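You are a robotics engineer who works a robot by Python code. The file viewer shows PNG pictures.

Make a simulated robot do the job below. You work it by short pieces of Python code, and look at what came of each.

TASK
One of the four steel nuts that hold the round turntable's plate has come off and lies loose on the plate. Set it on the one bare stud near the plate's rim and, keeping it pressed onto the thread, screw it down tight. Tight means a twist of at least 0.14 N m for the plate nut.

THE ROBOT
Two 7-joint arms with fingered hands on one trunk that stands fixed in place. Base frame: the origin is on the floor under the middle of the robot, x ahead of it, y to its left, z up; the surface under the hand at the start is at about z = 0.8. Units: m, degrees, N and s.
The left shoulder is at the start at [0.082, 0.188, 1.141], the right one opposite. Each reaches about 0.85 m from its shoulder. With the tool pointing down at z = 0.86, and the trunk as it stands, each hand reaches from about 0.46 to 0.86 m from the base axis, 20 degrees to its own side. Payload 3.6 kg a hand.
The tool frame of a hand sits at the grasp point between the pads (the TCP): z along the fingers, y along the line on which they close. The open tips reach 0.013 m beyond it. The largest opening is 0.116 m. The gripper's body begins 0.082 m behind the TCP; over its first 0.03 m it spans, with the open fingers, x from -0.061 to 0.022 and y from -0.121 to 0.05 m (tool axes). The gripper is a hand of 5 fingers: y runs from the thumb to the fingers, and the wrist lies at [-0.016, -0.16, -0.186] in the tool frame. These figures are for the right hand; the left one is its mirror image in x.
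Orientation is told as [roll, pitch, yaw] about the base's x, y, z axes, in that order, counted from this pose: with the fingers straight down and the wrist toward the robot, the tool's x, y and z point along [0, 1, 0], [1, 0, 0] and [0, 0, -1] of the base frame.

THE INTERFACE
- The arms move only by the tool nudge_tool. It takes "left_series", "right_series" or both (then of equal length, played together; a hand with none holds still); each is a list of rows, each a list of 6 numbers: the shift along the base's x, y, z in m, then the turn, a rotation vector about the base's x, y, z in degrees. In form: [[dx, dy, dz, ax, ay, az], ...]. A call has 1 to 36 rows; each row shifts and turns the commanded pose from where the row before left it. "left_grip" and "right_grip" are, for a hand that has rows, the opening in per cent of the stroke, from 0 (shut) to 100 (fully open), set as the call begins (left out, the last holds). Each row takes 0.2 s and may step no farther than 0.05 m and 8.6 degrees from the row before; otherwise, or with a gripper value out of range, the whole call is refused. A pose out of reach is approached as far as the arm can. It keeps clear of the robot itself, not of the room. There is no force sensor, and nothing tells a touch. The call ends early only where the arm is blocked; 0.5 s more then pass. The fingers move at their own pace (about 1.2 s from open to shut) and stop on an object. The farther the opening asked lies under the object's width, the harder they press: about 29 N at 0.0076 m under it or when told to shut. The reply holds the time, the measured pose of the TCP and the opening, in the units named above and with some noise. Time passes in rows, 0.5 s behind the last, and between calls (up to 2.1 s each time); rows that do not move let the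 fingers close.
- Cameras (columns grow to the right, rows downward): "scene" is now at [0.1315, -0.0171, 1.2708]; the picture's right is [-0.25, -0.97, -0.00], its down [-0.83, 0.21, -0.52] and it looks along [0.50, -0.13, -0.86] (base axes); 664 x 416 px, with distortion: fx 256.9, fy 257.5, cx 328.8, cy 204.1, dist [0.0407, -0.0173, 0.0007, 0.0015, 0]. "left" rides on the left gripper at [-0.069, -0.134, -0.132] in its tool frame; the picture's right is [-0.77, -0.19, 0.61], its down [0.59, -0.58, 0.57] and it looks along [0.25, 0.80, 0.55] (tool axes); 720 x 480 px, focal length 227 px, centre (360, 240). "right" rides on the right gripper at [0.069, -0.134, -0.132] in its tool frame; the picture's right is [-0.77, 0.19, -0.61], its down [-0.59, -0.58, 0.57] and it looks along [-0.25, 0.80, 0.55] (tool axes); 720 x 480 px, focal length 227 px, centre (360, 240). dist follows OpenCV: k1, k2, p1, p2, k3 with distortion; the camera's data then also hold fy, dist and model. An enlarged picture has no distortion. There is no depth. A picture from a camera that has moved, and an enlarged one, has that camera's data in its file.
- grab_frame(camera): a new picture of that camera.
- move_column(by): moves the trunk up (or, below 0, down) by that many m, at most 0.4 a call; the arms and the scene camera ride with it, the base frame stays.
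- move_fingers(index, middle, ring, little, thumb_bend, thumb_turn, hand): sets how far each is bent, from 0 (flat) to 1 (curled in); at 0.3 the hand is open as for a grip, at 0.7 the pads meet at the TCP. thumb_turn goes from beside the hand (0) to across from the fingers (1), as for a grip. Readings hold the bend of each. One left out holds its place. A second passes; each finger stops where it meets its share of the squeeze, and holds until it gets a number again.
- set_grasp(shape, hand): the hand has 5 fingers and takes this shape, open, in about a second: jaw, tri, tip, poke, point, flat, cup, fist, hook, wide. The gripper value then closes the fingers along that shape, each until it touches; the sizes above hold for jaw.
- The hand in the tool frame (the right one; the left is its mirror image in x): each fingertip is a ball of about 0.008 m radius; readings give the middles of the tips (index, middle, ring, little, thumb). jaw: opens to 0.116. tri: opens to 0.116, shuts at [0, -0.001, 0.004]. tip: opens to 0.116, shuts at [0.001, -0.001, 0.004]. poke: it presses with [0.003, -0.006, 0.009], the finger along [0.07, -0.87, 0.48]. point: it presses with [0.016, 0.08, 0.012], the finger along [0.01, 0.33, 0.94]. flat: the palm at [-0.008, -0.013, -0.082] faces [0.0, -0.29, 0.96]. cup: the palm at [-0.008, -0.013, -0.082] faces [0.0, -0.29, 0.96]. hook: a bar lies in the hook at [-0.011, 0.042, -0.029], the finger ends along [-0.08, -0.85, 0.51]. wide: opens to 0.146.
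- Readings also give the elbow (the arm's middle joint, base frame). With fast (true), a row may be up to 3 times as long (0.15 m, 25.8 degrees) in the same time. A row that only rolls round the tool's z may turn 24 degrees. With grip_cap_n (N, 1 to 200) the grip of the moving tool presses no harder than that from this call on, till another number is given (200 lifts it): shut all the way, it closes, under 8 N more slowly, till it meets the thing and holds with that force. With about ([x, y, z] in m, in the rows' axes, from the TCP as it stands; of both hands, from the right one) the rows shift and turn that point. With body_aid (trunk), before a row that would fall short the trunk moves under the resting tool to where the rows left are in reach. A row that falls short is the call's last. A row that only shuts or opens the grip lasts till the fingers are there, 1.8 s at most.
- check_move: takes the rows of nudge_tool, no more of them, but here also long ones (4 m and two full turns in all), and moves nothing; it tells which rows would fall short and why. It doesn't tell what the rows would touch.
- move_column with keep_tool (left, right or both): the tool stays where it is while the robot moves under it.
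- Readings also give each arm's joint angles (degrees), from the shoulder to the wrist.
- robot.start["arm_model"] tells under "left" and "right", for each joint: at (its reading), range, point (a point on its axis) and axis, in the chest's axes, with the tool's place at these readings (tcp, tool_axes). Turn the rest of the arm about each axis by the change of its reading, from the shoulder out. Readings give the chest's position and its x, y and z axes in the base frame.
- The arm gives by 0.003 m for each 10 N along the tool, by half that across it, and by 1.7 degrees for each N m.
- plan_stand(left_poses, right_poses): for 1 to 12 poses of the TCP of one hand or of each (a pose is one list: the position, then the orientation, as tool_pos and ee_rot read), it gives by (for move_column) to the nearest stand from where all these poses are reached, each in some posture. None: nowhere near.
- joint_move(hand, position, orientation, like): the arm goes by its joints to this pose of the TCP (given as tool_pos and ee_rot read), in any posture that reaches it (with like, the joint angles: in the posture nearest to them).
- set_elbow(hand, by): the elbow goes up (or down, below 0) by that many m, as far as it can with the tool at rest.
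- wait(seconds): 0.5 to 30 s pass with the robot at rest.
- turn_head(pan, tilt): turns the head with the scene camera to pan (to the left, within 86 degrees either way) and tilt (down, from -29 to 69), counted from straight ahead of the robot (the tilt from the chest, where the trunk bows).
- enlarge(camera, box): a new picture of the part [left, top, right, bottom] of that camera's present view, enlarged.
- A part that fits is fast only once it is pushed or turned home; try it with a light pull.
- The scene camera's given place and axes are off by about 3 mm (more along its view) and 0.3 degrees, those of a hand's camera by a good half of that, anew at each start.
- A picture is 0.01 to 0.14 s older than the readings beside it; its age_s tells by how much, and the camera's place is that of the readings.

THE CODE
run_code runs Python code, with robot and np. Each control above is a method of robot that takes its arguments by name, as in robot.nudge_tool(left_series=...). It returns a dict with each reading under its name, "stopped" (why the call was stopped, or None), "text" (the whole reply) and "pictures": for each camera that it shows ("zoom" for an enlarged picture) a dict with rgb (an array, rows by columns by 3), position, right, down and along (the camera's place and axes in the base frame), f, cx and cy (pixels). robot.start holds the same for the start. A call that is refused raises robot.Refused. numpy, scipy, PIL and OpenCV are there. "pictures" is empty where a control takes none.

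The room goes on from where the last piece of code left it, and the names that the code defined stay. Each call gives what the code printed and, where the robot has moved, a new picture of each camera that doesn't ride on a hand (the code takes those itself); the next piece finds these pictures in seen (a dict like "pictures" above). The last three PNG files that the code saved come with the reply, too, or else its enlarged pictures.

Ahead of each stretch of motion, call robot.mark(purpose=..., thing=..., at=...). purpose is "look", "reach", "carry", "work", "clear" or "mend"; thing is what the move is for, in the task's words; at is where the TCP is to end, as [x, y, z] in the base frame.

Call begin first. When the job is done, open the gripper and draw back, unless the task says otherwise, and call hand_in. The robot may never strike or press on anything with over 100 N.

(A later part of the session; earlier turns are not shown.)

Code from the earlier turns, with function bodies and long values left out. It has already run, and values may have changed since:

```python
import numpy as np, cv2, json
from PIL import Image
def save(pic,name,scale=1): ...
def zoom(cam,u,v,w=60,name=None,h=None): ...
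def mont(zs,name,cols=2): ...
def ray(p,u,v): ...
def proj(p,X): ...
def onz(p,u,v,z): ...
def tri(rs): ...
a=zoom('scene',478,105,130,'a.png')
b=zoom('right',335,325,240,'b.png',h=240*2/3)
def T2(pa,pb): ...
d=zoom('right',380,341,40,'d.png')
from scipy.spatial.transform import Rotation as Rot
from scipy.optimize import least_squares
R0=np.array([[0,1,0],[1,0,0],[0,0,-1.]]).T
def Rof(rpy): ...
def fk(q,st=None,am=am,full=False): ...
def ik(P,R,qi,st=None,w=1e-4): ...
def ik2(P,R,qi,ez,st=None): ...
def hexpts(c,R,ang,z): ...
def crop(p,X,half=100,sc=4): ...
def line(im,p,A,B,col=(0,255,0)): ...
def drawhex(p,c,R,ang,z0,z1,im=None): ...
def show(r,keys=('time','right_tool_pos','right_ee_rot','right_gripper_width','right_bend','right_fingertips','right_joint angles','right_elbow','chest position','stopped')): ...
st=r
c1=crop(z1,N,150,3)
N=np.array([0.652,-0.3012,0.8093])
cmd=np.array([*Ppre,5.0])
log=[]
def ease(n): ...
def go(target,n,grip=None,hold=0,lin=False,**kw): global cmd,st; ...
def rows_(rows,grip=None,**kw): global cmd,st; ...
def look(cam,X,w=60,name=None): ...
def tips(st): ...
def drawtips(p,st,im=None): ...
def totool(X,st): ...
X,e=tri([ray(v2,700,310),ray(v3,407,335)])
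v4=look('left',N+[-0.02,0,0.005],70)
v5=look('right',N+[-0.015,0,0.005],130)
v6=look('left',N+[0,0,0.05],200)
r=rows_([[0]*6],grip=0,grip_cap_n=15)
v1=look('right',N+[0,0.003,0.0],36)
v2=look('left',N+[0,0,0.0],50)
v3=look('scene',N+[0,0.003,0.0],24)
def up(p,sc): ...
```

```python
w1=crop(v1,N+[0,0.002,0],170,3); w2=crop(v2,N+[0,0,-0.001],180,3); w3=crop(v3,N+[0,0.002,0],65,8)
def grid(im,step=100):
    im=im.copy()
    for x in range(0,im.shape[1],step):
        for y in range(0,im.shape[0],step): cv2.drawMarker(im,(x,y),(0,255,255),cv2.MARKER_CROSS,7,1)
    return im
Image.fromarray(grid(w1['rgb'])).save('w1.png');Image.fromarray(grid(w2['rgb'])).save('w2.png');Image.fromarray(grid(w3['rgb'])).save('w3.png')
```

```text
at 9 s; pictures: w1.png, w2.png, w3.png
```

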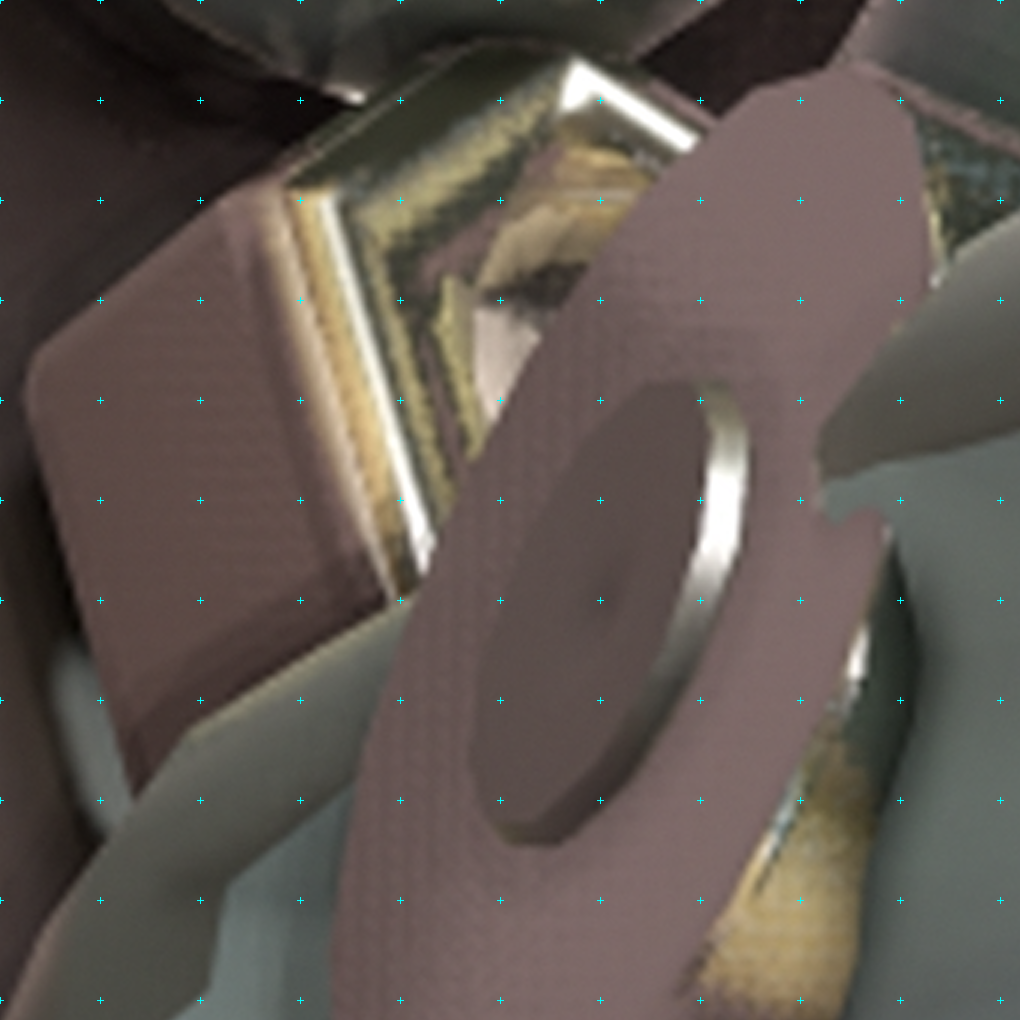

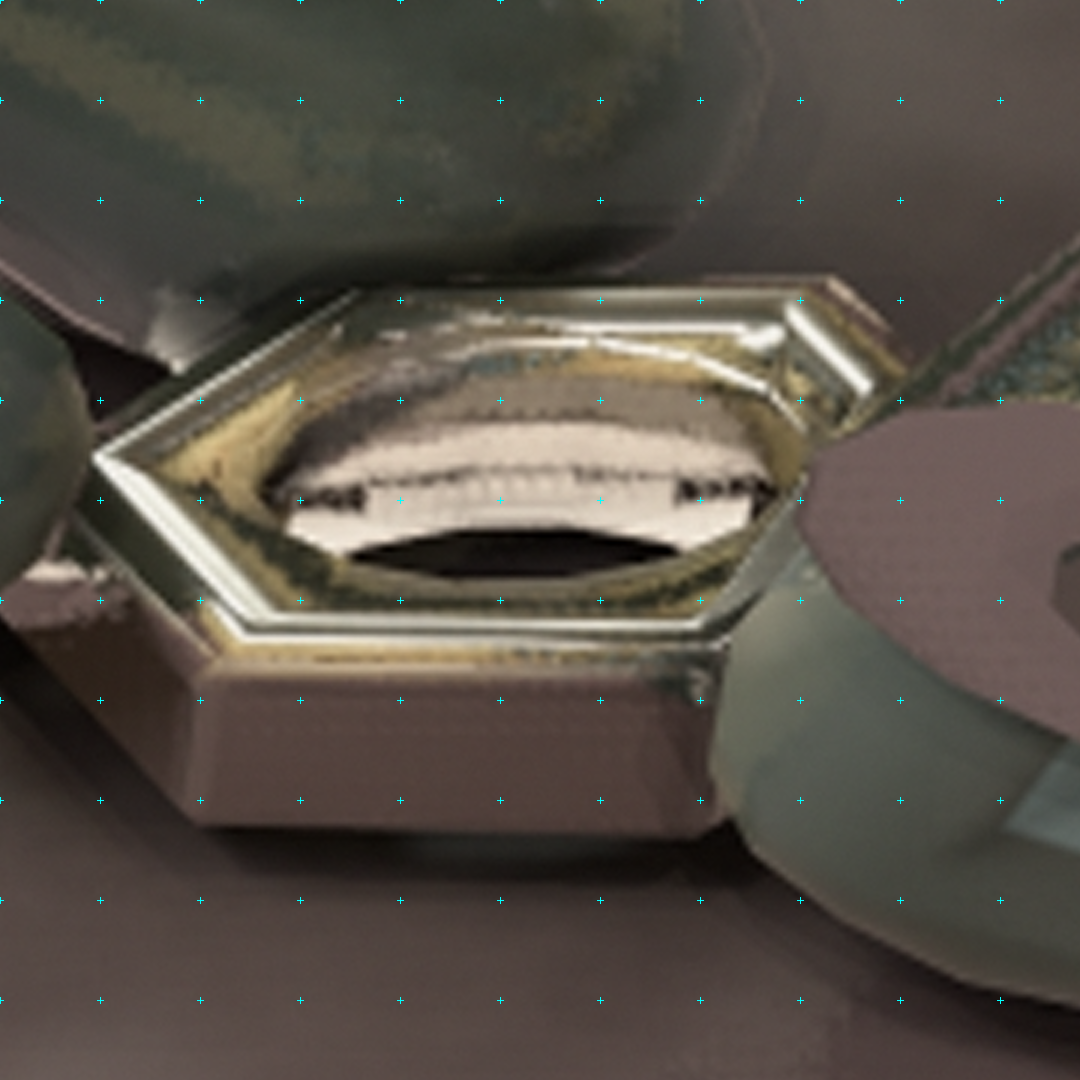

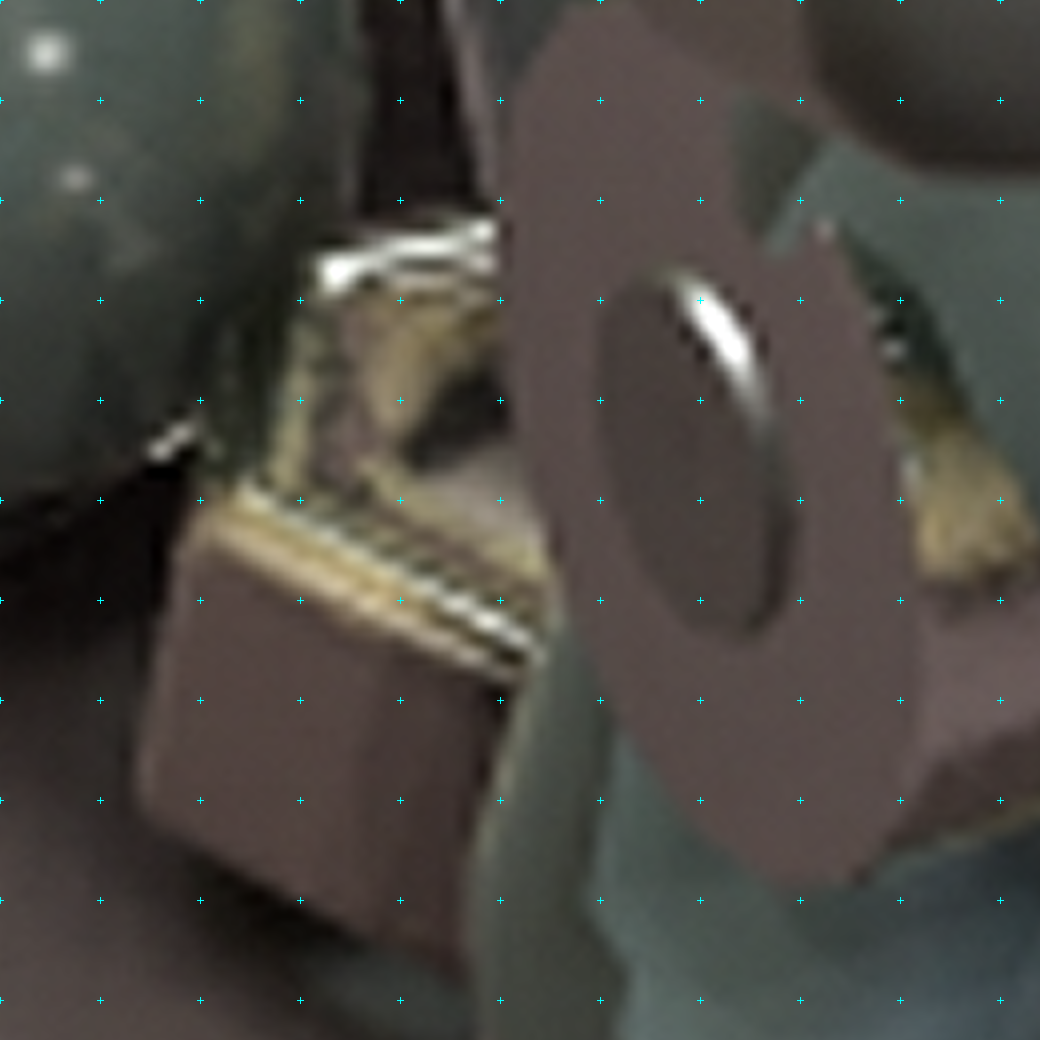

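```python
RN=0.0094;HN=0.0084
def npt(kind,ang):
    R_,z={'r':(0.0083,HN/2-0.0001),'t':(RN,HN/2-0.0008),'b':(RN,-HN/2+0.0004)}[kind]
    return np.array([R_*np.cos(np.radians(ang)),R_*np.sin(np.radians(ang)),z])
def fitnut(views,c0,yaw0=0,sig=None):
    def f(x):
        R=Rot.from_rotvec(np.radians([x[3],x[4],0])).as_matrix()@Rot.from_euler('z',x[5],degrees=True).as_matrix();res=[]
        for i,(p,pk) in enumerate(views):
            dist=(c0-p['position'])@p['along']; s=dist/p['f']*1000
            off=x[6+2*i:8+2*i]
            for kind,ang,u,v in pk:
                res+=list(((proj(p,c0+x[:3]/1000+R@npt(kind,ang))[0]-[u,v])*s+off)/0.2)
            res+=list(off/(sig[i] if sig else 1.0))
        return np.array(res)
    x0=np.zeros(6+2*len(views));x0[5]=yaw0
    s=least_squares(f,x0); x=s.x
    cov=np.linalg.inv(s.jac.T@s.jac)
    print('c',c0+x[:3]/1000,'tilt x,y / yaw',x[3:6],'sd',np.sqrt(np.diag(cov))[:6],'off',x[6:],'rms',np.sqrt(np.mean(s.fun**2)))
    return c0+x[:3]/1000,x
pk2=[('r',90,245,637),('r',30,98,457),('r',330,358,292),('r',270,800,292),('t',90,205,675),('b',90,195,822),('t',150,725,680),('b',150,712,838)]
pk1=[('t',90,265,185),('t',150,390,600),('b',90,22,372),('b',150,137,800),('r',30,575,62),('r',90,322,197),('r',150,425,575)]
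pk3=[('t',90,190,535),('b',90,138,805),('r',30,325,265),('r',90,245,490)]
cN,x=fitnut([(w1,pk1),(w2,pk2),(w3,pk3)],N-[0,0,0.004],sig=[1.5,0.7,0.7])
print(totool(cN,st))
fitnut([(w1,pk1)],N-[0,0,0.004]);fitnut([(w2,pk2)],N-[0,0,0.004]);
# reference: the nut as it lay flat
fitnut([(c1,[('t',90,238,245),('t',150,243,558),('b',90,122,338),('b',150,120,645),('b',210,375,828),('t',210,487,738),('r',30,485,150),('r',90,272,262),('r',150,275,545),('r',210,497,710),('r',270,703,578),('r',330,700,305)])],N-[0,0,0.004])
```

```text
c [ 0.6536 -0.3021  0.8059] tilt x,y / yaw [0.0653 4.6623 1.8018] sd [0.7932 0.857  1.0978 0.6791 0.6687 0.3634] off [-0.0276 -1.6223  0.7236  0.1507 -0.4095 -0.1029] rms 1.242235378953603
[-0.002   0.0018  0.0076]
c [ 0.6587 -0.3033  0.802 ] tilt x,y / yaw [ 1.0026  5.773  -0.9966] sd [2.2877 1.427  2.4608 1.3861 1.2203 1.0827] off [0.0225 0.0551] rms 0.7403642156811636
c [ 0.6521 -0.3006  0.8081] tilt x,y / yaw [-0.2062  3.7758  2.8203] sd [1.4852 2.3165 3.1206 0.9747 0.957  0.4202] off [ 0.0312 -0.0983] rms 0.715025744315886
c [ 0.6521 -0.3012  0.8065] tilt x,y / yaw [0.9889 0.2933 0.555 ] sd [1.0559 1.0611 1.8027 0.94   0.9222 0.5998] off [-0.1297 -0.0229] rms 0.6339402333584259
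at 9 s; pictures: none, as the robot has not moved
```

```python
st_grasp=st; w_grasp=(w1,w2,w3)
robot.mark(purpose='carry',thing='plate nut',at=[0.557,-0.588,0.83])
r=go([cmd[0]-0.002,cmd[1]-0.006,0.875,0],5); show(r)
def tobase(x,st): return np.array(st['right_tool_pos'])+Rof(st['right_ee_rot'])@np.array(x)
nt=np.array([-0.0015,0.001,0.007])
C=tobase(nt,st)
v1=look('right',C+[0,0.003,0.003],36);v2=look('left',C+[0,0,0.004],60);v3=look('scene',C+[0,0.003,0.004],36)
w1=crop(v1,C+[0,0.002,0.003],170,3); w2=crop(v2,C+[0,0,0.001],200,2.5); w3=crop(v3,C+[0,0.002,0.002],75,7)
Image.fromarray(grid(w1['rgb'])).save('w1.png');Image.fromarray(grid(w2['rgb'])).save('w2.png');Image.fromarray(grid(w3['rgb'])).save('w3.png')
```

```text
t 10.1 cmd [ 0.6506 -0.3065  0.875   0.    ] pos [0.6507, -0.3064, 0.8754] rot [0.0, 0.0, 0.4] w 0.0094 stop None
time 10.1
right_tool_pos [0.6507, -0.3064, 0.8754]
right_ee_rot [0.0, 0.0, 0.4]
right_gripper_width 0.0094
right_bend [0.67, 0.69, 1.0, 1.0, 0.65, 1.0]
right_fingertips [[0.0093, 0.0126, 0.0057], [-0.0112, 0.0087, 0.0039], [-0.0267, -0.0244, -0.0646], [-0.0379, -0.027, -0.072], [-0.0001, -0.0156, 0.0018]]
right_joint angles [38.7, 59.6, -21.4, 96.6, 42.8, -60.4, 31.9]
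right_elbow [0.2266, -0.4331, 1.0109]
chest position [0.0417, -0.0008, 1.1328]
stopped None
at 10 s; pictures: scene, w1.png, w2.png, w3.png
```

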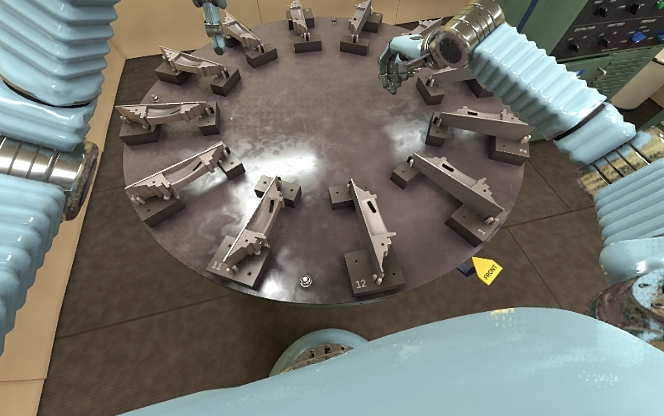

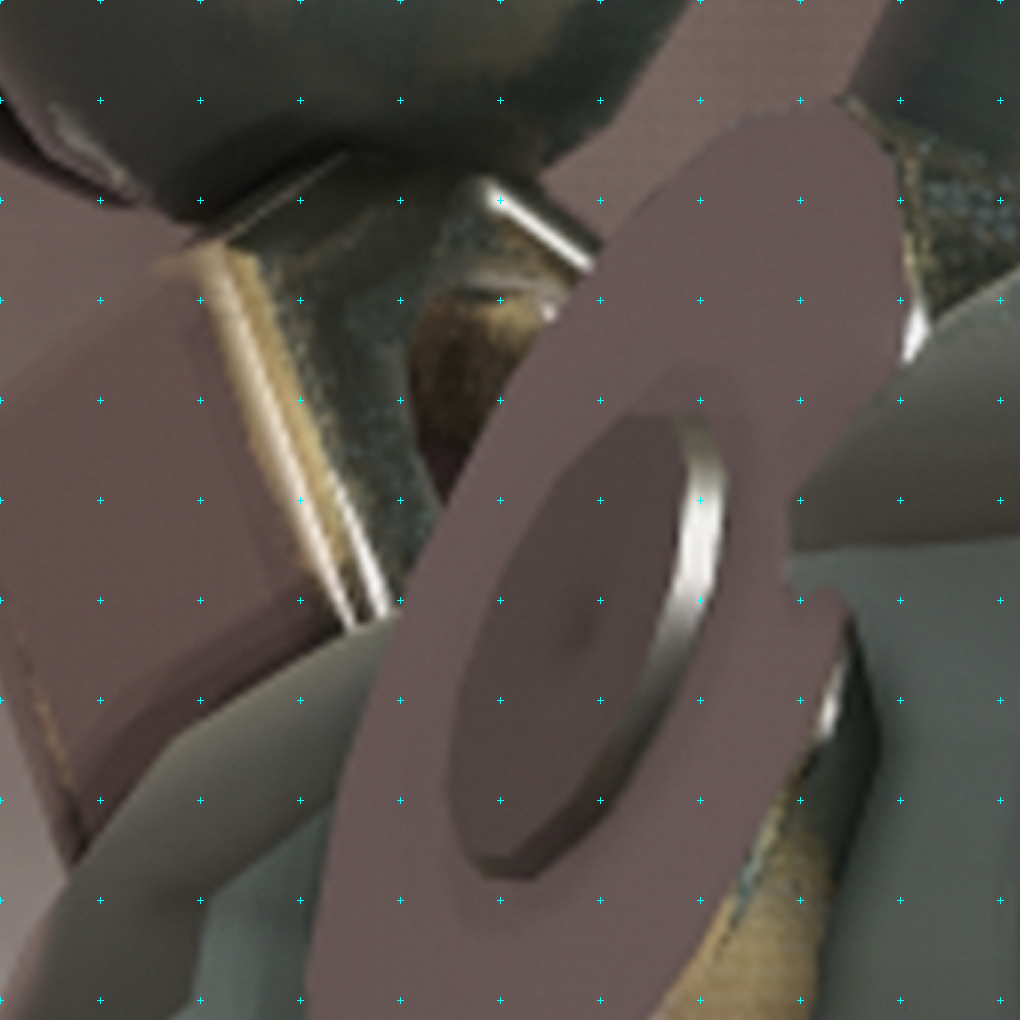

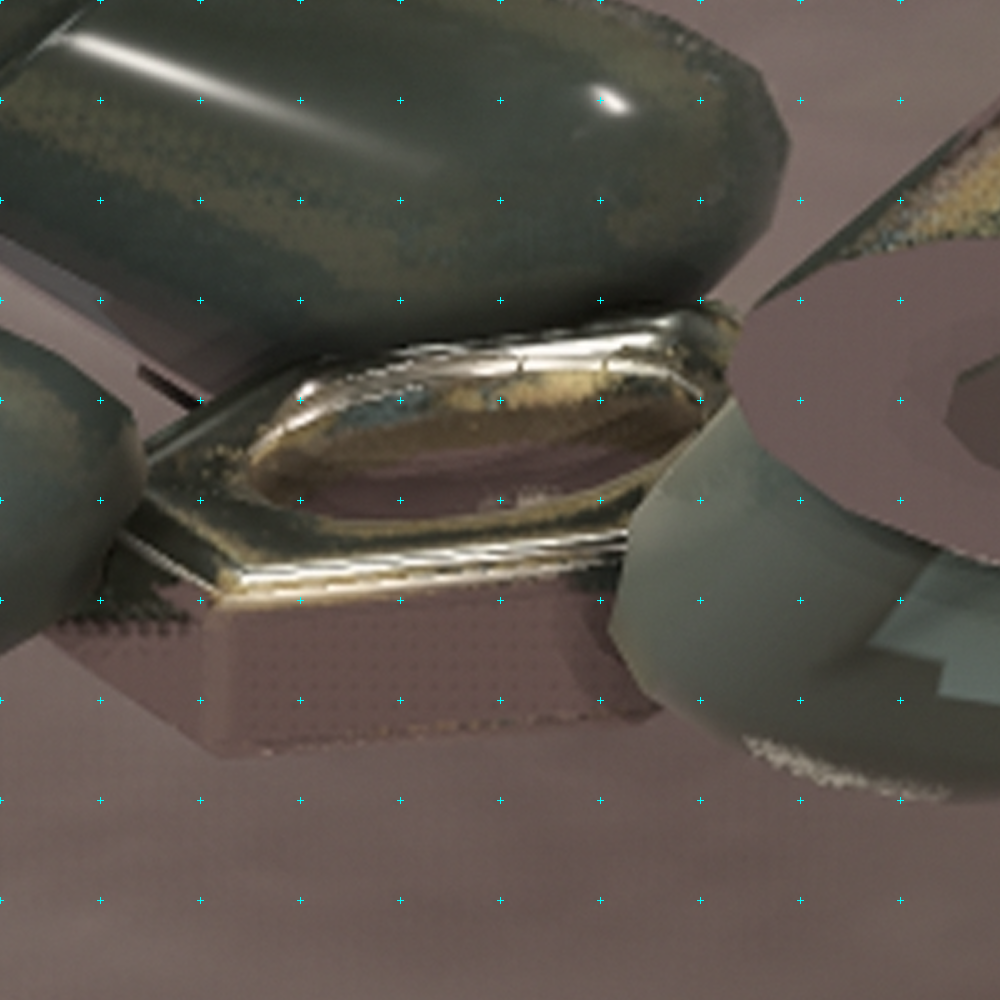

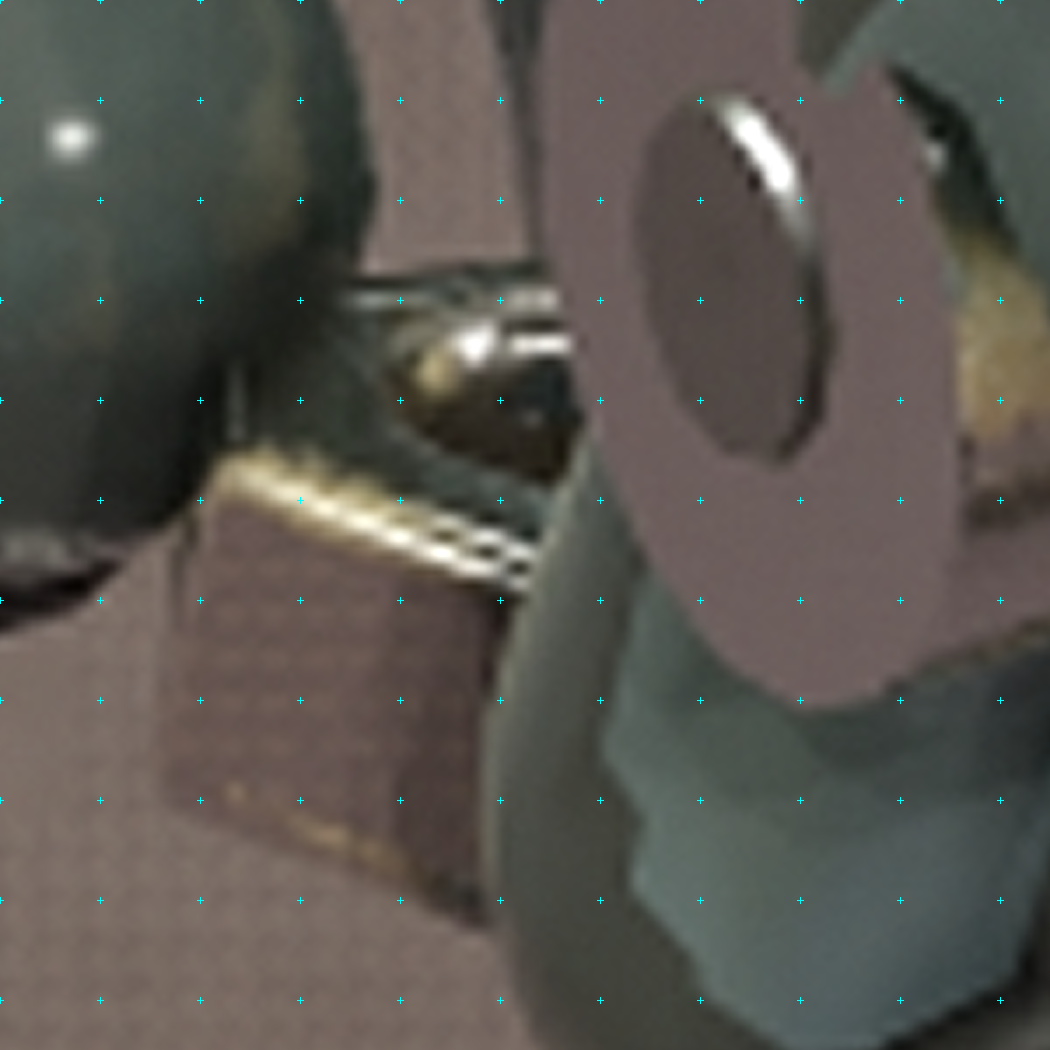

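```python
pk2=[('r',90,245,578),('r',30,150,470),('r',330,305,370),('r',270,690,312),('t',90,220,608),('b',90,218,755),('b',150,645,720)]
pk1=[('t',90,200,255),('t',150,350,630),('b',150,72,868),('r',30,480,182),('r',90,250,255),('r',150,385,615)]
pk3=[('t',90,215,485),('b',90,160,800),('r',30,345,298),('b',150,490,925)]
cN,x=fitnut([(w1,pk1),(w2,pk2),(w3,pk3)],C,sig=[1.5,0.7,0.7])
print(totool(cN,st))
def drawnut(p,c,x,off=(0,0),im=None):
    im=p['rgb'].copy() if im is None else im
    R=Rot.from_rotvec(np.radians([x[3],x[4],0])).as_matrix()@Rot.from_euler('z',x[5],degrees=True).as_matrix()
    c=c+(off[0]*np.array(p['right'])+off[1]*np.array(p['down']))/1000
    for a_ in range(30,390,60):
        line(im,p,c+R@npt('t',a_),c+R@npt('t',a_+60));line(im,p,c+R@npt('b',a_),c+R@npt('b',a_+60),(255,0,0));line(im,p,c+R@npt('t',a_),c+R@npt('b',a_),(0,255,255))
    return im
v1=look('right',C+[0,0.0,0.003],70);v2=look('left',C+[0,0,0.004],100);v3=look('scene',C+[0,0.0,0.004],45)
mont([v1,drawnut(v1,cN,x,x[6:8],drawtips(v1,st)),v2,drawnut(v2,cN,x,x[8:10],drawtips(v2,st)),v3,drawnut(v3,cN,x,x[10:12],drawtips(v3,st))],'m.png')
```

```text
c [ 0.6548 -0.3098  0.865 ] tilt x,y / yaw [ 4.9128 11.9944  1.8369] sd [0.8654 0.9479 1.0512 0.6756 0.6469 0.3764] off [-1.2822 -0.7181  1.5932  0.3384 -0.5491 -0.8273] rms 2.1951227942231175
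[-0.0034  0.004   0.0104]
at 10 s; pictures: m.png
```

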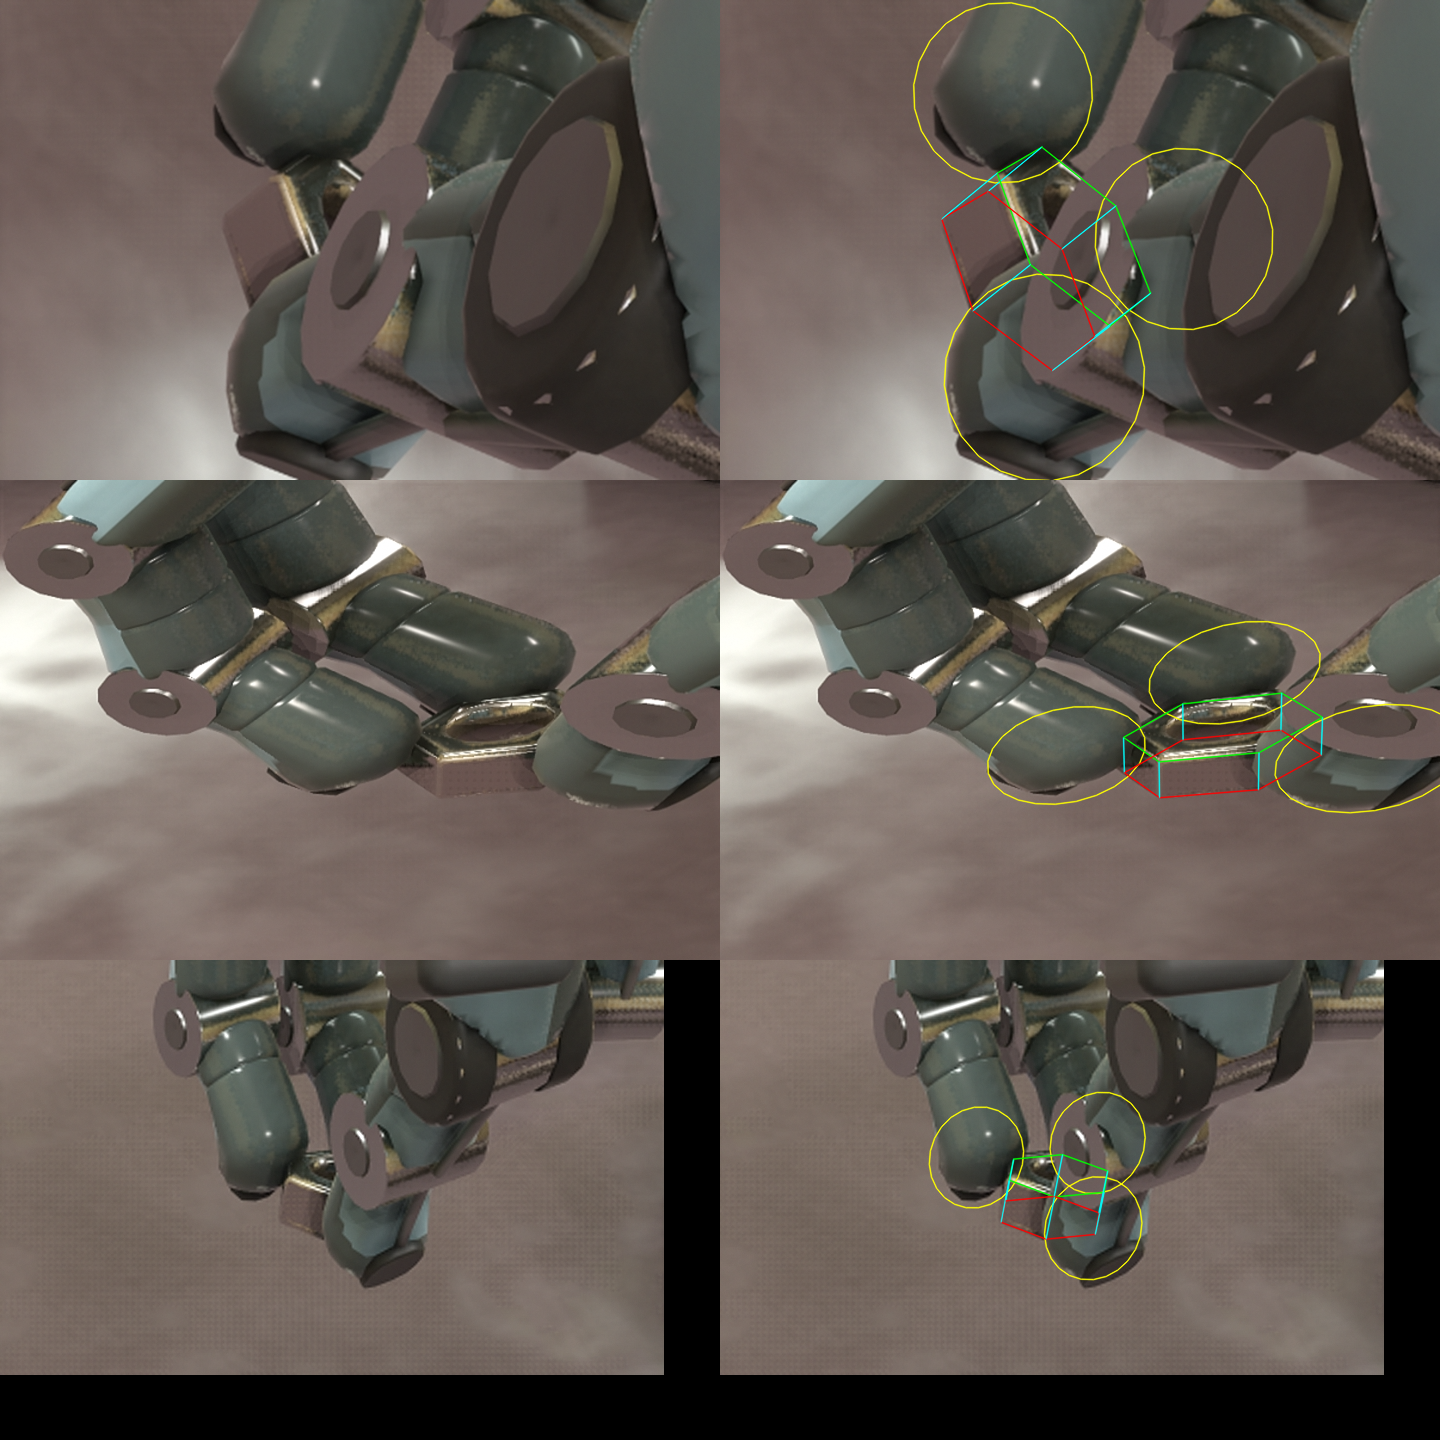

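```python
def fitnut(views,c0,yaw0=0,sig=None,pri=None):
    def f(x):
        R=Rot.from_rotvec(np.radians([x[3],x[4],0])).as_matrix()@Rot.from_euler('z',x[5],degrees=True).as_matrix();res=[]
        sc=np.array([1+x[-2],1+x[-2],1+x[-1]])
        for i,(p,pk) in enumerate(views):
            dist=(c0-p['position'])@p['along']; s=dist/p['f']*1000
            off=x[6+2*i:8+2*i]
            for kind,ang,u,v in pk:
                res+=list(((proj(p,c0+x[:3]/1000+R@(sc*npt(kind,ang)))[0]-[u,v])*s+off)/0.3)
            res+=list((off-(pri[i] if pri else 0))/(sig[i] if sig else 1.0))
        res+=[x[-2]/0.05,x[-1]/0.08]
        return np.array(res)
    x0=np.zeros(8+2*len(views));x0[5]=yaw0
    s=least_squares(f,x0,loss='soft_l1'); x=s.x
    print('c',c0+x[:3]/1000,'tilt x,y / yaw',x[3:6],'off',x[6:],'rms',np.sqrt(np.mean(s.fun**2)))
    print(np.round(s.fun,1))
    return c0+x[:3]/1000,x
cN,x=fitnut([(w1,pk1),(w2,pk2),(w3,pk3)],C,sig=[1.0,0.5,0.5]); print(totool(cN,st))
pk2g=[('r',90,245,637),('r',30,98,457),('r',330,358,292),('r',270,800,292),('t',90,205,675),('b',90,195,822),('t',150,725,680),('b',150,712,838)]
pk1g=[('t',90,265,185),('t',150,390,600),('b',90,22,372),('b',150,137,800),('r',30,575,62),('r',90,322,197),('r',150,425,575)]
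pk3g=[('t',90,190,535),('b',90,138,805),('r',30,325,265),('r',90,245,490)]
cg,xg=fitnut(list(zip(w_grasp,(pk1g,pk2g,pk3g))),N-[0,0,0.004],sig=[1.0,0.5,0.5]); print(totool(cg,st_grasp))
r=robot.grab_frame(camera='right'); print(r['text'])
v1=look('right',C+[0,0.003,0.003],36); w1b=crop(v1,C+[0,0.002,0.003],170,3)
print(cv2.phaseCorrelate(cv2.cvtColor(w1['rgb'][150:700,100:500],cv2.COLOR_RGB2GRAY).astype(float),cv2.cvtColor(w1b['rgb'][150:700,100:500],cv2.COLOR_RGB2GRAY).astype(float)),w1['cx'],w1b['cx'],w1['cy'],w1b['cy'])
mont([w1,w1b],'m.png')
```

```text
c [ 0.6517 -0.3068  0.8687] tilt x,y / yaw [ 2.3591 11.0441  0.9192] off [-0.4025  0.2198  0.0323 -0.0093  0.0143 -0.0801 -0.0554  0.0071] rms 1.3511717584256253
[-0.3 -0.7 -0.4  1.5  0.4  1.  -1.5 -2.2  0.9 -0.1  0.7  0.  -0.4  0.2
  0.2 -0.4 -3.2  1.4  4.8 -2.   0.3  0.6 -0.3 -0.2  0.9 -0.2 -3.3  0.4
  0.1 -0.   0.5 -0.   0.9  0.1 -3.   0.4 -0.2 -0.4  0.  -0.2 -1.1  0.1]
[-0.0004  0.001   0.0067]
c [ 0.6522 -0.3008  0.8077] tilt x,y / yaw [-0.2469  4.0944  1.9935] off [ 0.2409 -1.0974  0.1136 -0.1272 -0.1086  0.253  -0.0101 -0.0081] rms 0.8360957885976711
[-0.7 -0.8 -0.3  2.   0.1 -0.   0.7  1.8 -1.  -2.   0.1 -0.9  1.   0.9
  0.2 -1.1  0.1 -0.3 -0.7  0.5  0.7  0.4  0.9  0.4  0.4 -0.4  0.4 -0.2
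 -1.3  0.1 -1.6 -0.4  0.2 -0.3  0.4 -0.6  0.8  0.5 -2.2 -0.1  0.1 -0.1
 -0.2  0.5 -0.2 -0.1]
[-0.0007  0.0004  0.0057]
taken
((-0.023060048057601534, -0.03382813247156946), 0.5804705808290954) 778.0 778.0 -1631.0 -1631.0
at 10 s; pictures: none, as the robot has not moved
```

```python
nt=totool(cN,st); Rn=Rot.from_rotvec(np.radians([x[3],x[4],0]))
Pc=cmd[:3].copy(); Rc=Rof([0,0,0])     # commanded pose
axis_t=Rof(st['right_ee_rot']).T@Rn.apply([0,0,1]); print(nt,axis_t)
def Rlevel(yaw,ax=None):
    ax=axis_t if ax is None else ax
    a_=R0@ax; v=np.cross(a_,[0,0,1]); v=v/np.linalg.norm(v)*np.arccos(a_[2]) if np.linalg.norm(v)>1e-9 else v
    return Rot.from_euler('z',yaw,degrees=True).as_matrix()@Rot.from_rotvec(v).as_matrix()@R0
def rpy(R): return Rot.from_matrix(R@R0.T).as_euler('xyz',degrees=True)
g=robot.grab_frame(camera='right')['pictures']['right']
Rt=Rof(st['right_ee_rot']); camT={'position':totool(g['position'],st),**{k:Rt.T@g[k] for k in('right','down','along')}}
print(camT)
def camat(P,R): return {'position':P+R@camT['position'],**{k:R@camT[k] for k in('right','down','along')},'f':227,'cx':360,'cy':240}
S=np.array([0.557,-0.588,0.819])
im=g['rgb'].copy()
for s in (0.3,0.4,0.5,0.6,0.7,0.8,0.9,1.0):
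    P=np.array([*(Pc[:2]+(S[:2]-Pc[:2])*s),0.905]); uv=proj(camat(P,Rlevel(10*s)),S)[0]; print(s,P,uv); cv2.circle(im,tuple(int(k) for k in uv),3,(0,255,0),-1)
for z in (0.88,0.86,0.845,0.835):
    uv=proj(camat(np.array([S[0],S[1],z]),Rlevel(10)),S)[0]; print(z,uv); cv2.circle(im,tuple(int(k) for k in uv),2,(255,255,0),-1)
Image.fromarray(cv2.resize(im,None,fx=2,fy=2)).save('m.png')
q=np.array(st['right_joint angles'])
for yaw in (20,15,10,0,-30,-60,-90,-100,-110,-115):
    q,e=ik2(S+[0,0,0.008],Rlevel(yaw),q,1.01); print(yaw,np.round(q),round(e,4),fk(q,full=True)[2][5])
```

```text
[-0.0004  0.001   0.0067] [-0.0422  0.1912 -0.9806]
{'position': array([ 0.0691, -0.1335, -0.1315]), 'right': array([-0.7713,  0.1838, -0.6092]), 'down': array([-0.5859, -0.5788,  0.5672]), 'along': array([-0.2484,  0.7945,  0.5542])}
0.3 [ 0.6225 -0.391   0.905 ] [444.7728 501.5535]
0.4 [ 0.6132 -0.4191  0.905 ] [422.7478 479.7476]
0.5 [ 0.6038 -0.4473  0.905 ] [400.7317 456.5637]
0.6 [ 0.5944 -0.4754  0.905 ] [379.0388 432.3401]
0.7 [ 0.5851 -0.5035  0.905 ] [357.9695 407.4377]
0.8 [ 0.5757 -0.5317  0.905 ] [337.7977 382.2235]
0.9 [ 0.5664 -0.5598  0.905 ] [318.7599 357.0541]
1.0 [ 0.557 -0.588  0.905] [301.0481 332.2614]
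0.88 [315.6947 319.656 ]
0.86 [328.3609 308.7551]
0.845 [338.4755 300.0502]
0.835 [345.5361 293.9735]
20 [ 26.  63.  11.  40. 108. -62. -77.] 0.0 [ 0.379  -0.6624  0.9799]
15 [ 19.  65.   7.  50. 113. -52. -70.] 0.0 [ 0.3731 -0.6466  0.9799]
10 [ 14.  66.   6.  58. 111. -44. -61.] 0.0 [ 0.3687 -0.6304  0.9799]
0 [  7.  67.   6.  69.  96. -32. -37.] 0.0 [ 0.3642 -0.597   0.9798]
-30 [  6.  68.  -2.  89.  23. -41.  53.] 0.0 [ 0.3855 -0.4994  0.9798]
-60 [ 25.  66. -20.  88.   9. -75.  82.] 0.0 [ 0.4528 -0.4255  0.9798]
-90 [ 46.  56. -32.  65.   7. -97.  95.] 0.0 [ 0.548  -0.3952  0.9798]
-100 [ 52.  49. -30.  51.   1. -99.  97.] 0.0 [ 0.5816 -0.3965  0.9798]
-110 [ 63.  29.  28.  27. -60. -89.  88.] 0.0005 [ 0.6144 -0.4037  0.9798]
-115 [  73.   30.   66.   12. -100.  -83.   97.] 0.0396 [ 0.6203 -0.4067  0.9815]
at 10 s; pictures: m.png
```

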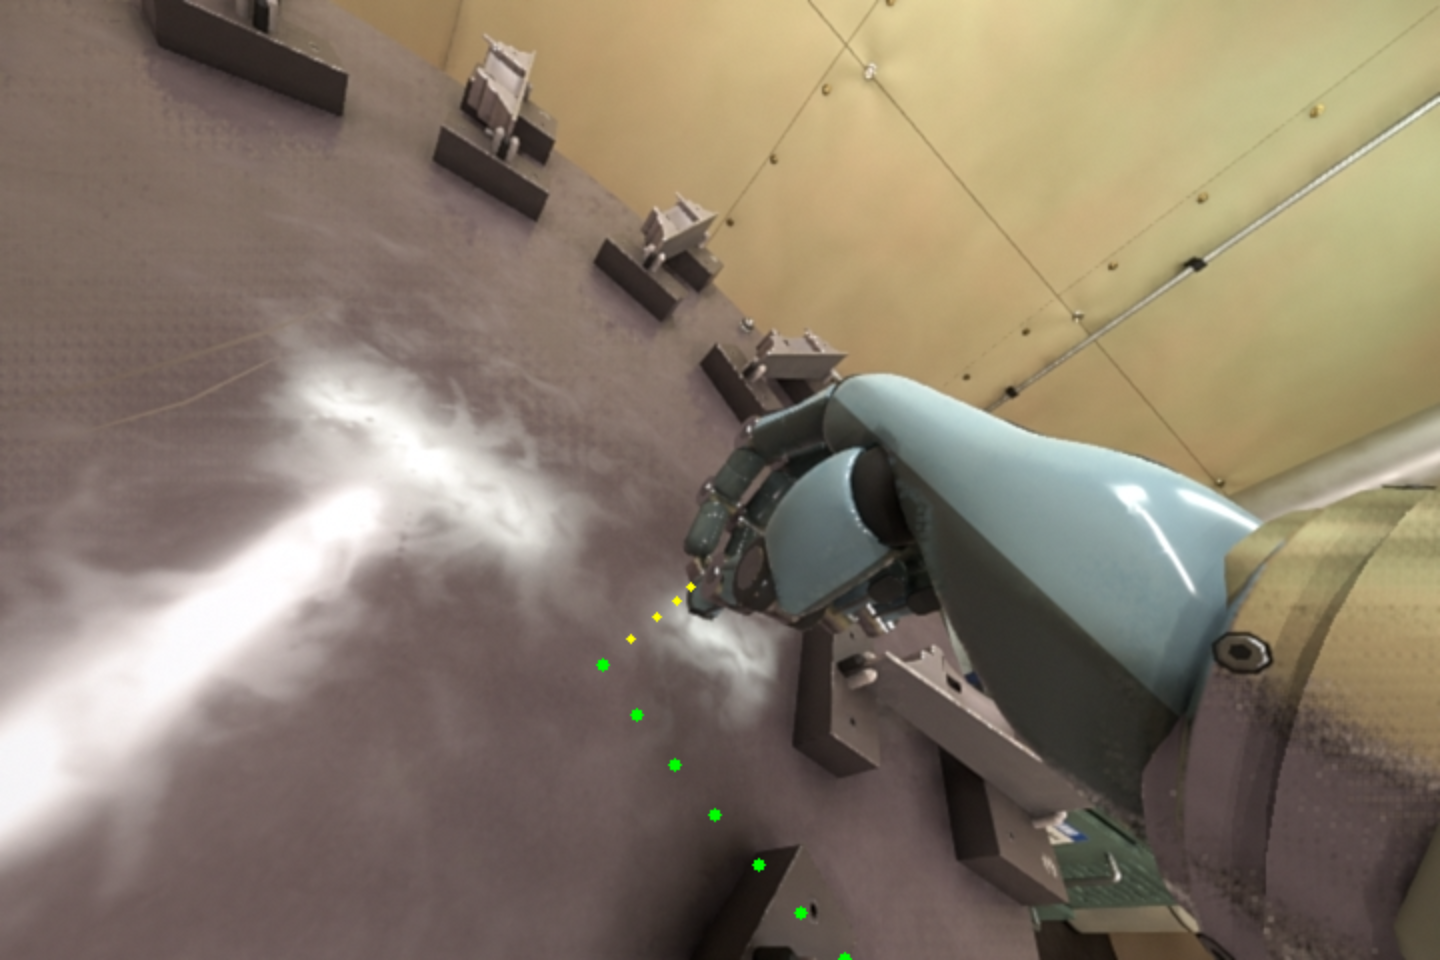

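```python
def send(rows,grip=None,quiet=False,**kw):
    global Pc,Rc,st
    rows=[[float(x) for x in r_] for r_ in rows]
    if grip is not None: kw['right_grip']=grip
    r=robot.nudge_tool(right_series=rows,**kw)
    for r_ in rows:
        Pc=Pc+r_[:3]; Rc=Rot.from_rotvec(r_[3:],degrees=True).as_matrix()@Rc
    st=r; log.append((Pc.copy(),Rc.copy(),{k:v for k,v in r.items() if k!='pictures'}))
    if not quiet: print('t',r['time'],'cmd',Pc,np.round(rpy(Rc),1),'err mm',np.round((np.array(r['right_tool_pos'])-Pc)*1000,1),'rot',r['right_ee_rot'],'w',r['right_gripper_width'],'stop',r['stopped'])
    return r
def torows(poses):
    P,R=Pc,Rc;rows=[]
    for p,r_ in poses:
        rows.append([*(np.array(p)-P),*Rot.from_matrix(r_@R.T).as_rotvec(degrees=True)]);P,R=np.array(p),r_
    return rows
def path(P1,R1,n,via=None,P0=None,R0_=None):
    P0=Pc if P0 is None else P0; Ra=Rc if R0_ is None else R0_
    rv=Rot.from_matrix(R1@Ra.T).as_rotvec(); out=[]
    for s in np.cumsum(ease(n)):
        p=P0+(P1-P0)*s if via is None else (1-s)**2*P0+2*s*(1-s)*np.array(via)+s*s*P1
        out.append((p,Rot.from_rotvec(rv*s).as_matrix()@Ra))
    return out
Pm=np.array([0.599,-0.461,0.905])
rows=torows(path(Pm,Rlevel(7),9,via=[0.64,-0.335,0.91]))
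print(robot.check_move(right_series=[[float(k) for k in r_] for r_ in rows])['text'])
r=send(rows); show(r); st_m=st
gm=robot.grab_frame(camera='right')['pictures']['right']; save(gm,'r.png',2)
sm=look('right',S-[0,0,0.008],60,'s.png')
```

```text
every row is in reach
right fingertips at the last pose, as now bent (base frame): [[0.61, -0.451, 0.902], [0.61, -0.47, 0.903], [0.565, -0.489, 0.965], [0.563, -0.501, 0.972], [0.585, -0.463, 0.9]]
t 12.9 cmd [ 0.599 -0.461  0.905] [ -2.5 -11.    7.2] err mm [-0.7  0.3 -1.1] rot [-2.4, -10.9, 7.1] w 0.0094 stop None
time 12.9
right_tool_pos [0.5983, -0.4607, 0.9039]
right_ee_rot [-2.4, -10.9, 7.1]
right_gripper_width 0.0094
right_bend [0.67, 0.69, 1.0, 1.0, 0.65, 1.0]
right_fingertips [[0.0093, 0.0126, 0.0057], [-0.0112, 0.0087, 0.0039], [-0.0267, -0.0244, -0.0646], [-0.0379, -0.027, -0.072], [-0.0001, -0.0156, 0.0018]]
right_joint angles [12.7, 78.9, -5.6, 91.4, 77.1, -30.2, -0.8]
right_elbow [0.1216, -0.4951, 1.0717]
chest position [0.0414, -0.0008, 1.1326]
stopped None
at 13 s; pictures: scene, r.png, s.png
```

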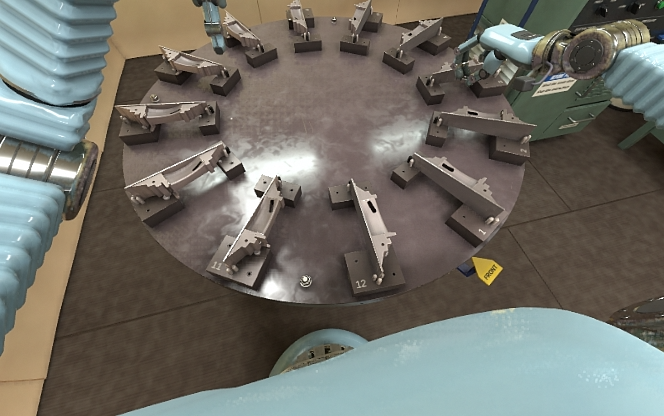

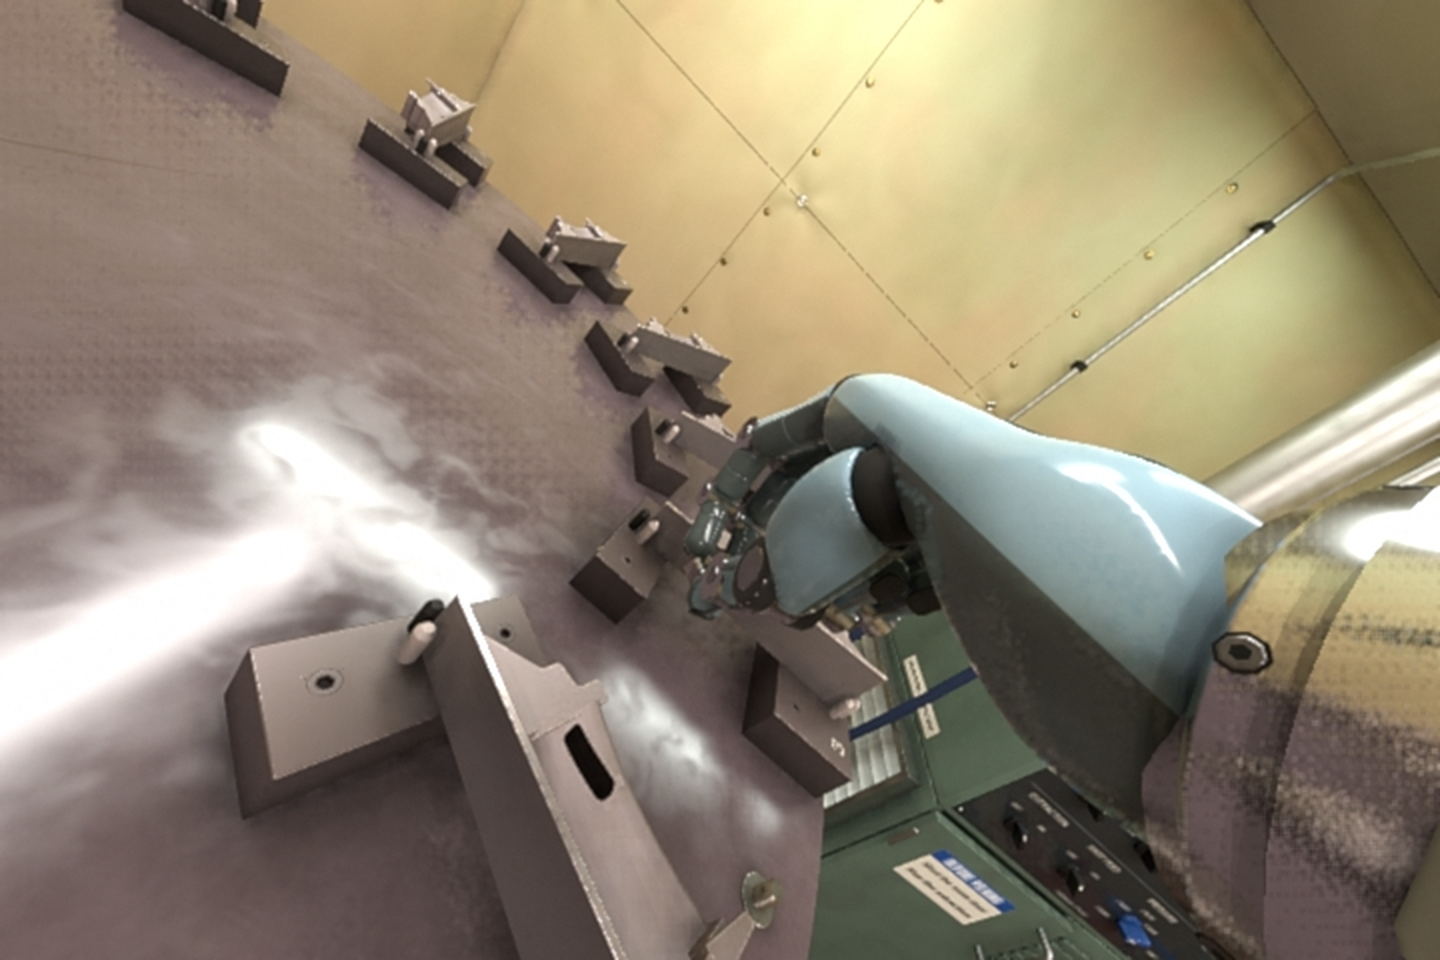

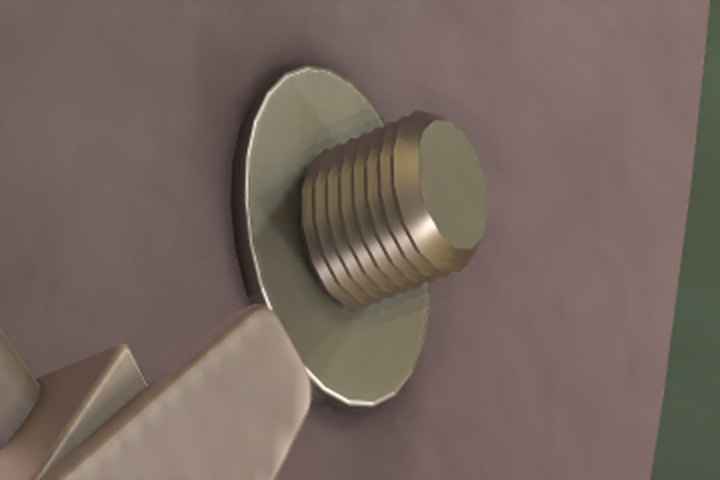

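```python
def circfit(p,pts,z):
    P=np.array([onz(p,u,v,z) for u,v in pts])[:,:2]
    s=least_squares(lambda c:np.linalg.norm(P-c[:2],axis=1)-c[2],[*P.mean(0),0.005]); return s.x,np.abs(s.fun).max()
wash=[(308,67),(285,75),(262,104),(247,150),(246,210),(256,272),(312,378),(345,402),(375,403),(403,385),(423,340),(429,295),(383,122),(358,90),(333,72)]
top=[(440,118),(425,130),(419,160),(422,195),(435,226),(455,247),(472,248),(484,228),(487,195),(480,160),(462,130)]
for z in (0.802,0.803,0.804): print('washer',z,circfit(sm,wash,z))
for z in (0.815,0.817,0.819): print('top',z,circfit(sm,top,z))
print(tri([ray(d,364,220),ray(sm,453,184)]))
print('tab2',tri([ray(a,940/2,465/2),ray(sm,290,350)]))
print('b3 corner',tri([ray(a,666/2,351/2),ray(gm,743/2,735/2)]),tri([ray(a,722/2,252/2),ray(gm,775/2,712/2)]),tri([ray(a,958/2,219/2),ray(gm,851/2,778/2)]))
print('b2',tri([ray(a,141/2,810/2),ray(gm,225/2,695/2)]),tri([ray(b,291/2,320/2),ray(gm,225/2,695/2)]),tri([ray(b,359/2,445/2),ray(gm,243/2,817/2)]))
```

```text
washer 0.802 (array([ 0.5623, -0.5932,  0.0104]), np.float64(8.213541590433929e-05))
washer 0.803 (array([ 0.5617, -0.5923,  0.0104]), np.float64(8.173397210973522e-05))
washer 0.804 (array([ 0.5611, -0.5914,  0.0103]), np.float64(8.133252831674445e-05))
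top 0.815 (array([ 0.5625, -0.5934,  0.004 ]), np.float64(0.00013438423756269736))
top 0.817 (array([ 0.5612, -0.5915,  0.0039]), np.float64(0.00013298148007292272))
top 0.819 (array([ 0.5598, -0.5895,  0.0039]), np.float64(0.0001315787225821762))
(array([ 0.5615, -0.5926,  0.815 ]), [np.float64(0.0008044890048176733), np.float64(0.0008044890048176766)])
tab2 (array([ 0.5164, -0.5345,  0.8643]), [np.float64(0.0010892196872970125), np.float64(0.0010892196872970578)])
b3 corner (array([ 0.6375, -0.5721,  0.8006]), [np.float64(0.0014012741557387172), np.float64(0.0014012741557386079)]) (array([ 0.6281, -0.5622,  0.8392]), [np.float64(0.0014360971228595026), np.float64(0.0014360971228592559)]) (array([ 0.5874, -0.5826,  0.8724]), [np.float64(0.0015403359004872606), np.float64(0.0015403359004873426)])
b2 (array([ 0.5166, -0.3601,  0.7993]), [np.float64(0.0009486861341922349), np.float64(0.0009486861341922516)]) (array([ 0.518 , -0.3595,  0.7974]), [np.float64(0.0003339403413756299), np.float64(0.00033394034137563795)]) (array([ 0.4967, -0.392 ,  0.7991]), [np.float64(0.0003590856377509225), np.float64(0.0003590856377509584)])
at 13 s; pictures: none, as the robot has not moved
```

```python
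S=np.array([0.5620,-0.5928,0.8155])
hs=look('scene',tobase([0,-0.04,-0.05],st),130); save(hs,'hs.png',2)
R1=Rlevel(12)
P1=S+[0,0,0.0042+0.018]-R1@nt
print(P1)
poses=path(P1,R1,9,via=[P1[0]+0.002,P1[1]+0.004,0.915])
print(np.array([p for p,_ in poses]))
rows=torows(poses)
print(robot.check_move(right_series=[[float(k) for k in r_] for r_ in rows])['text'])
r=send(rows); show(r)
g2=robot.grab_frame(camera='right')['pictures']['right']; save(g2,'r.png',2)
s2=look('right',S+[0,0,0.006],60); s2s=look('scene',S+[0,0,0.015],45)
mont([s2,s2s],'s.png')
```

```text
[ 0.5597 -0.5926  0.8441]
[[ 0.5965 -0.4696  0.9056]
 [ 0.5901 -0.4912  0.9062]
 [ 0.582  -0.5188  0.9047]
 [ 0.574  -0.5459  0.8993]
 [ 0.5675 -0.5678  0.8891]
 [ 0.5631 -0.5822  0.8754]
 [ 0.5608 -0.5896  0.8607]
 [ 0.5599 -0.5922  0.8488]
 [ 0.5597 -0.5926  0.8441]]
every row is in reach
right fingertips at the last pose, as now bent (base frame): [[0.57, -0.581, 0.841], [0.571, -0.601, 0.842], [0.528, -0.623, 0.904], [0.527, -0.635, 0.911], [0.546, -0.596, 0.839]]
t 15.6 cmd [ 0.5597 -0.5926  0.8441] [ -2.5 -11.   12.2] err mm [ 0.3 -0.  -0.1] rot [-2.1, -10.8, 12.2] w 0.0076 stop None
time 15.6
right_tool_pos [0.56, -0.5926, 0.844]
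right_ee_rot [-2.1, -10.8, 12.2]
right_gripper_width 0.0076
right_bend [0.68, 0.7, 1.0, 1.0, 0.65, 1.0]
right_fingertips [[0.0091, 0.0103, 0.0055], [-0.0112, 0.0087, 0.0039], [-0.0267, -0.0244, -0.0646], [-0.0379, -0.027, -0.072], [0.0001, -0.0155, 0.003]]
right_joint angles [16.9, 66.2, 8.4, 54.7, 108.5, -49.4, -62.0]
right_elbow [0.1363, -0.478, 1.0169]
chest position [0.0414, -0.0009, 1.1326]
stopped None
at 16 s; pictures: scene, hs.png, r.png, s.png
```

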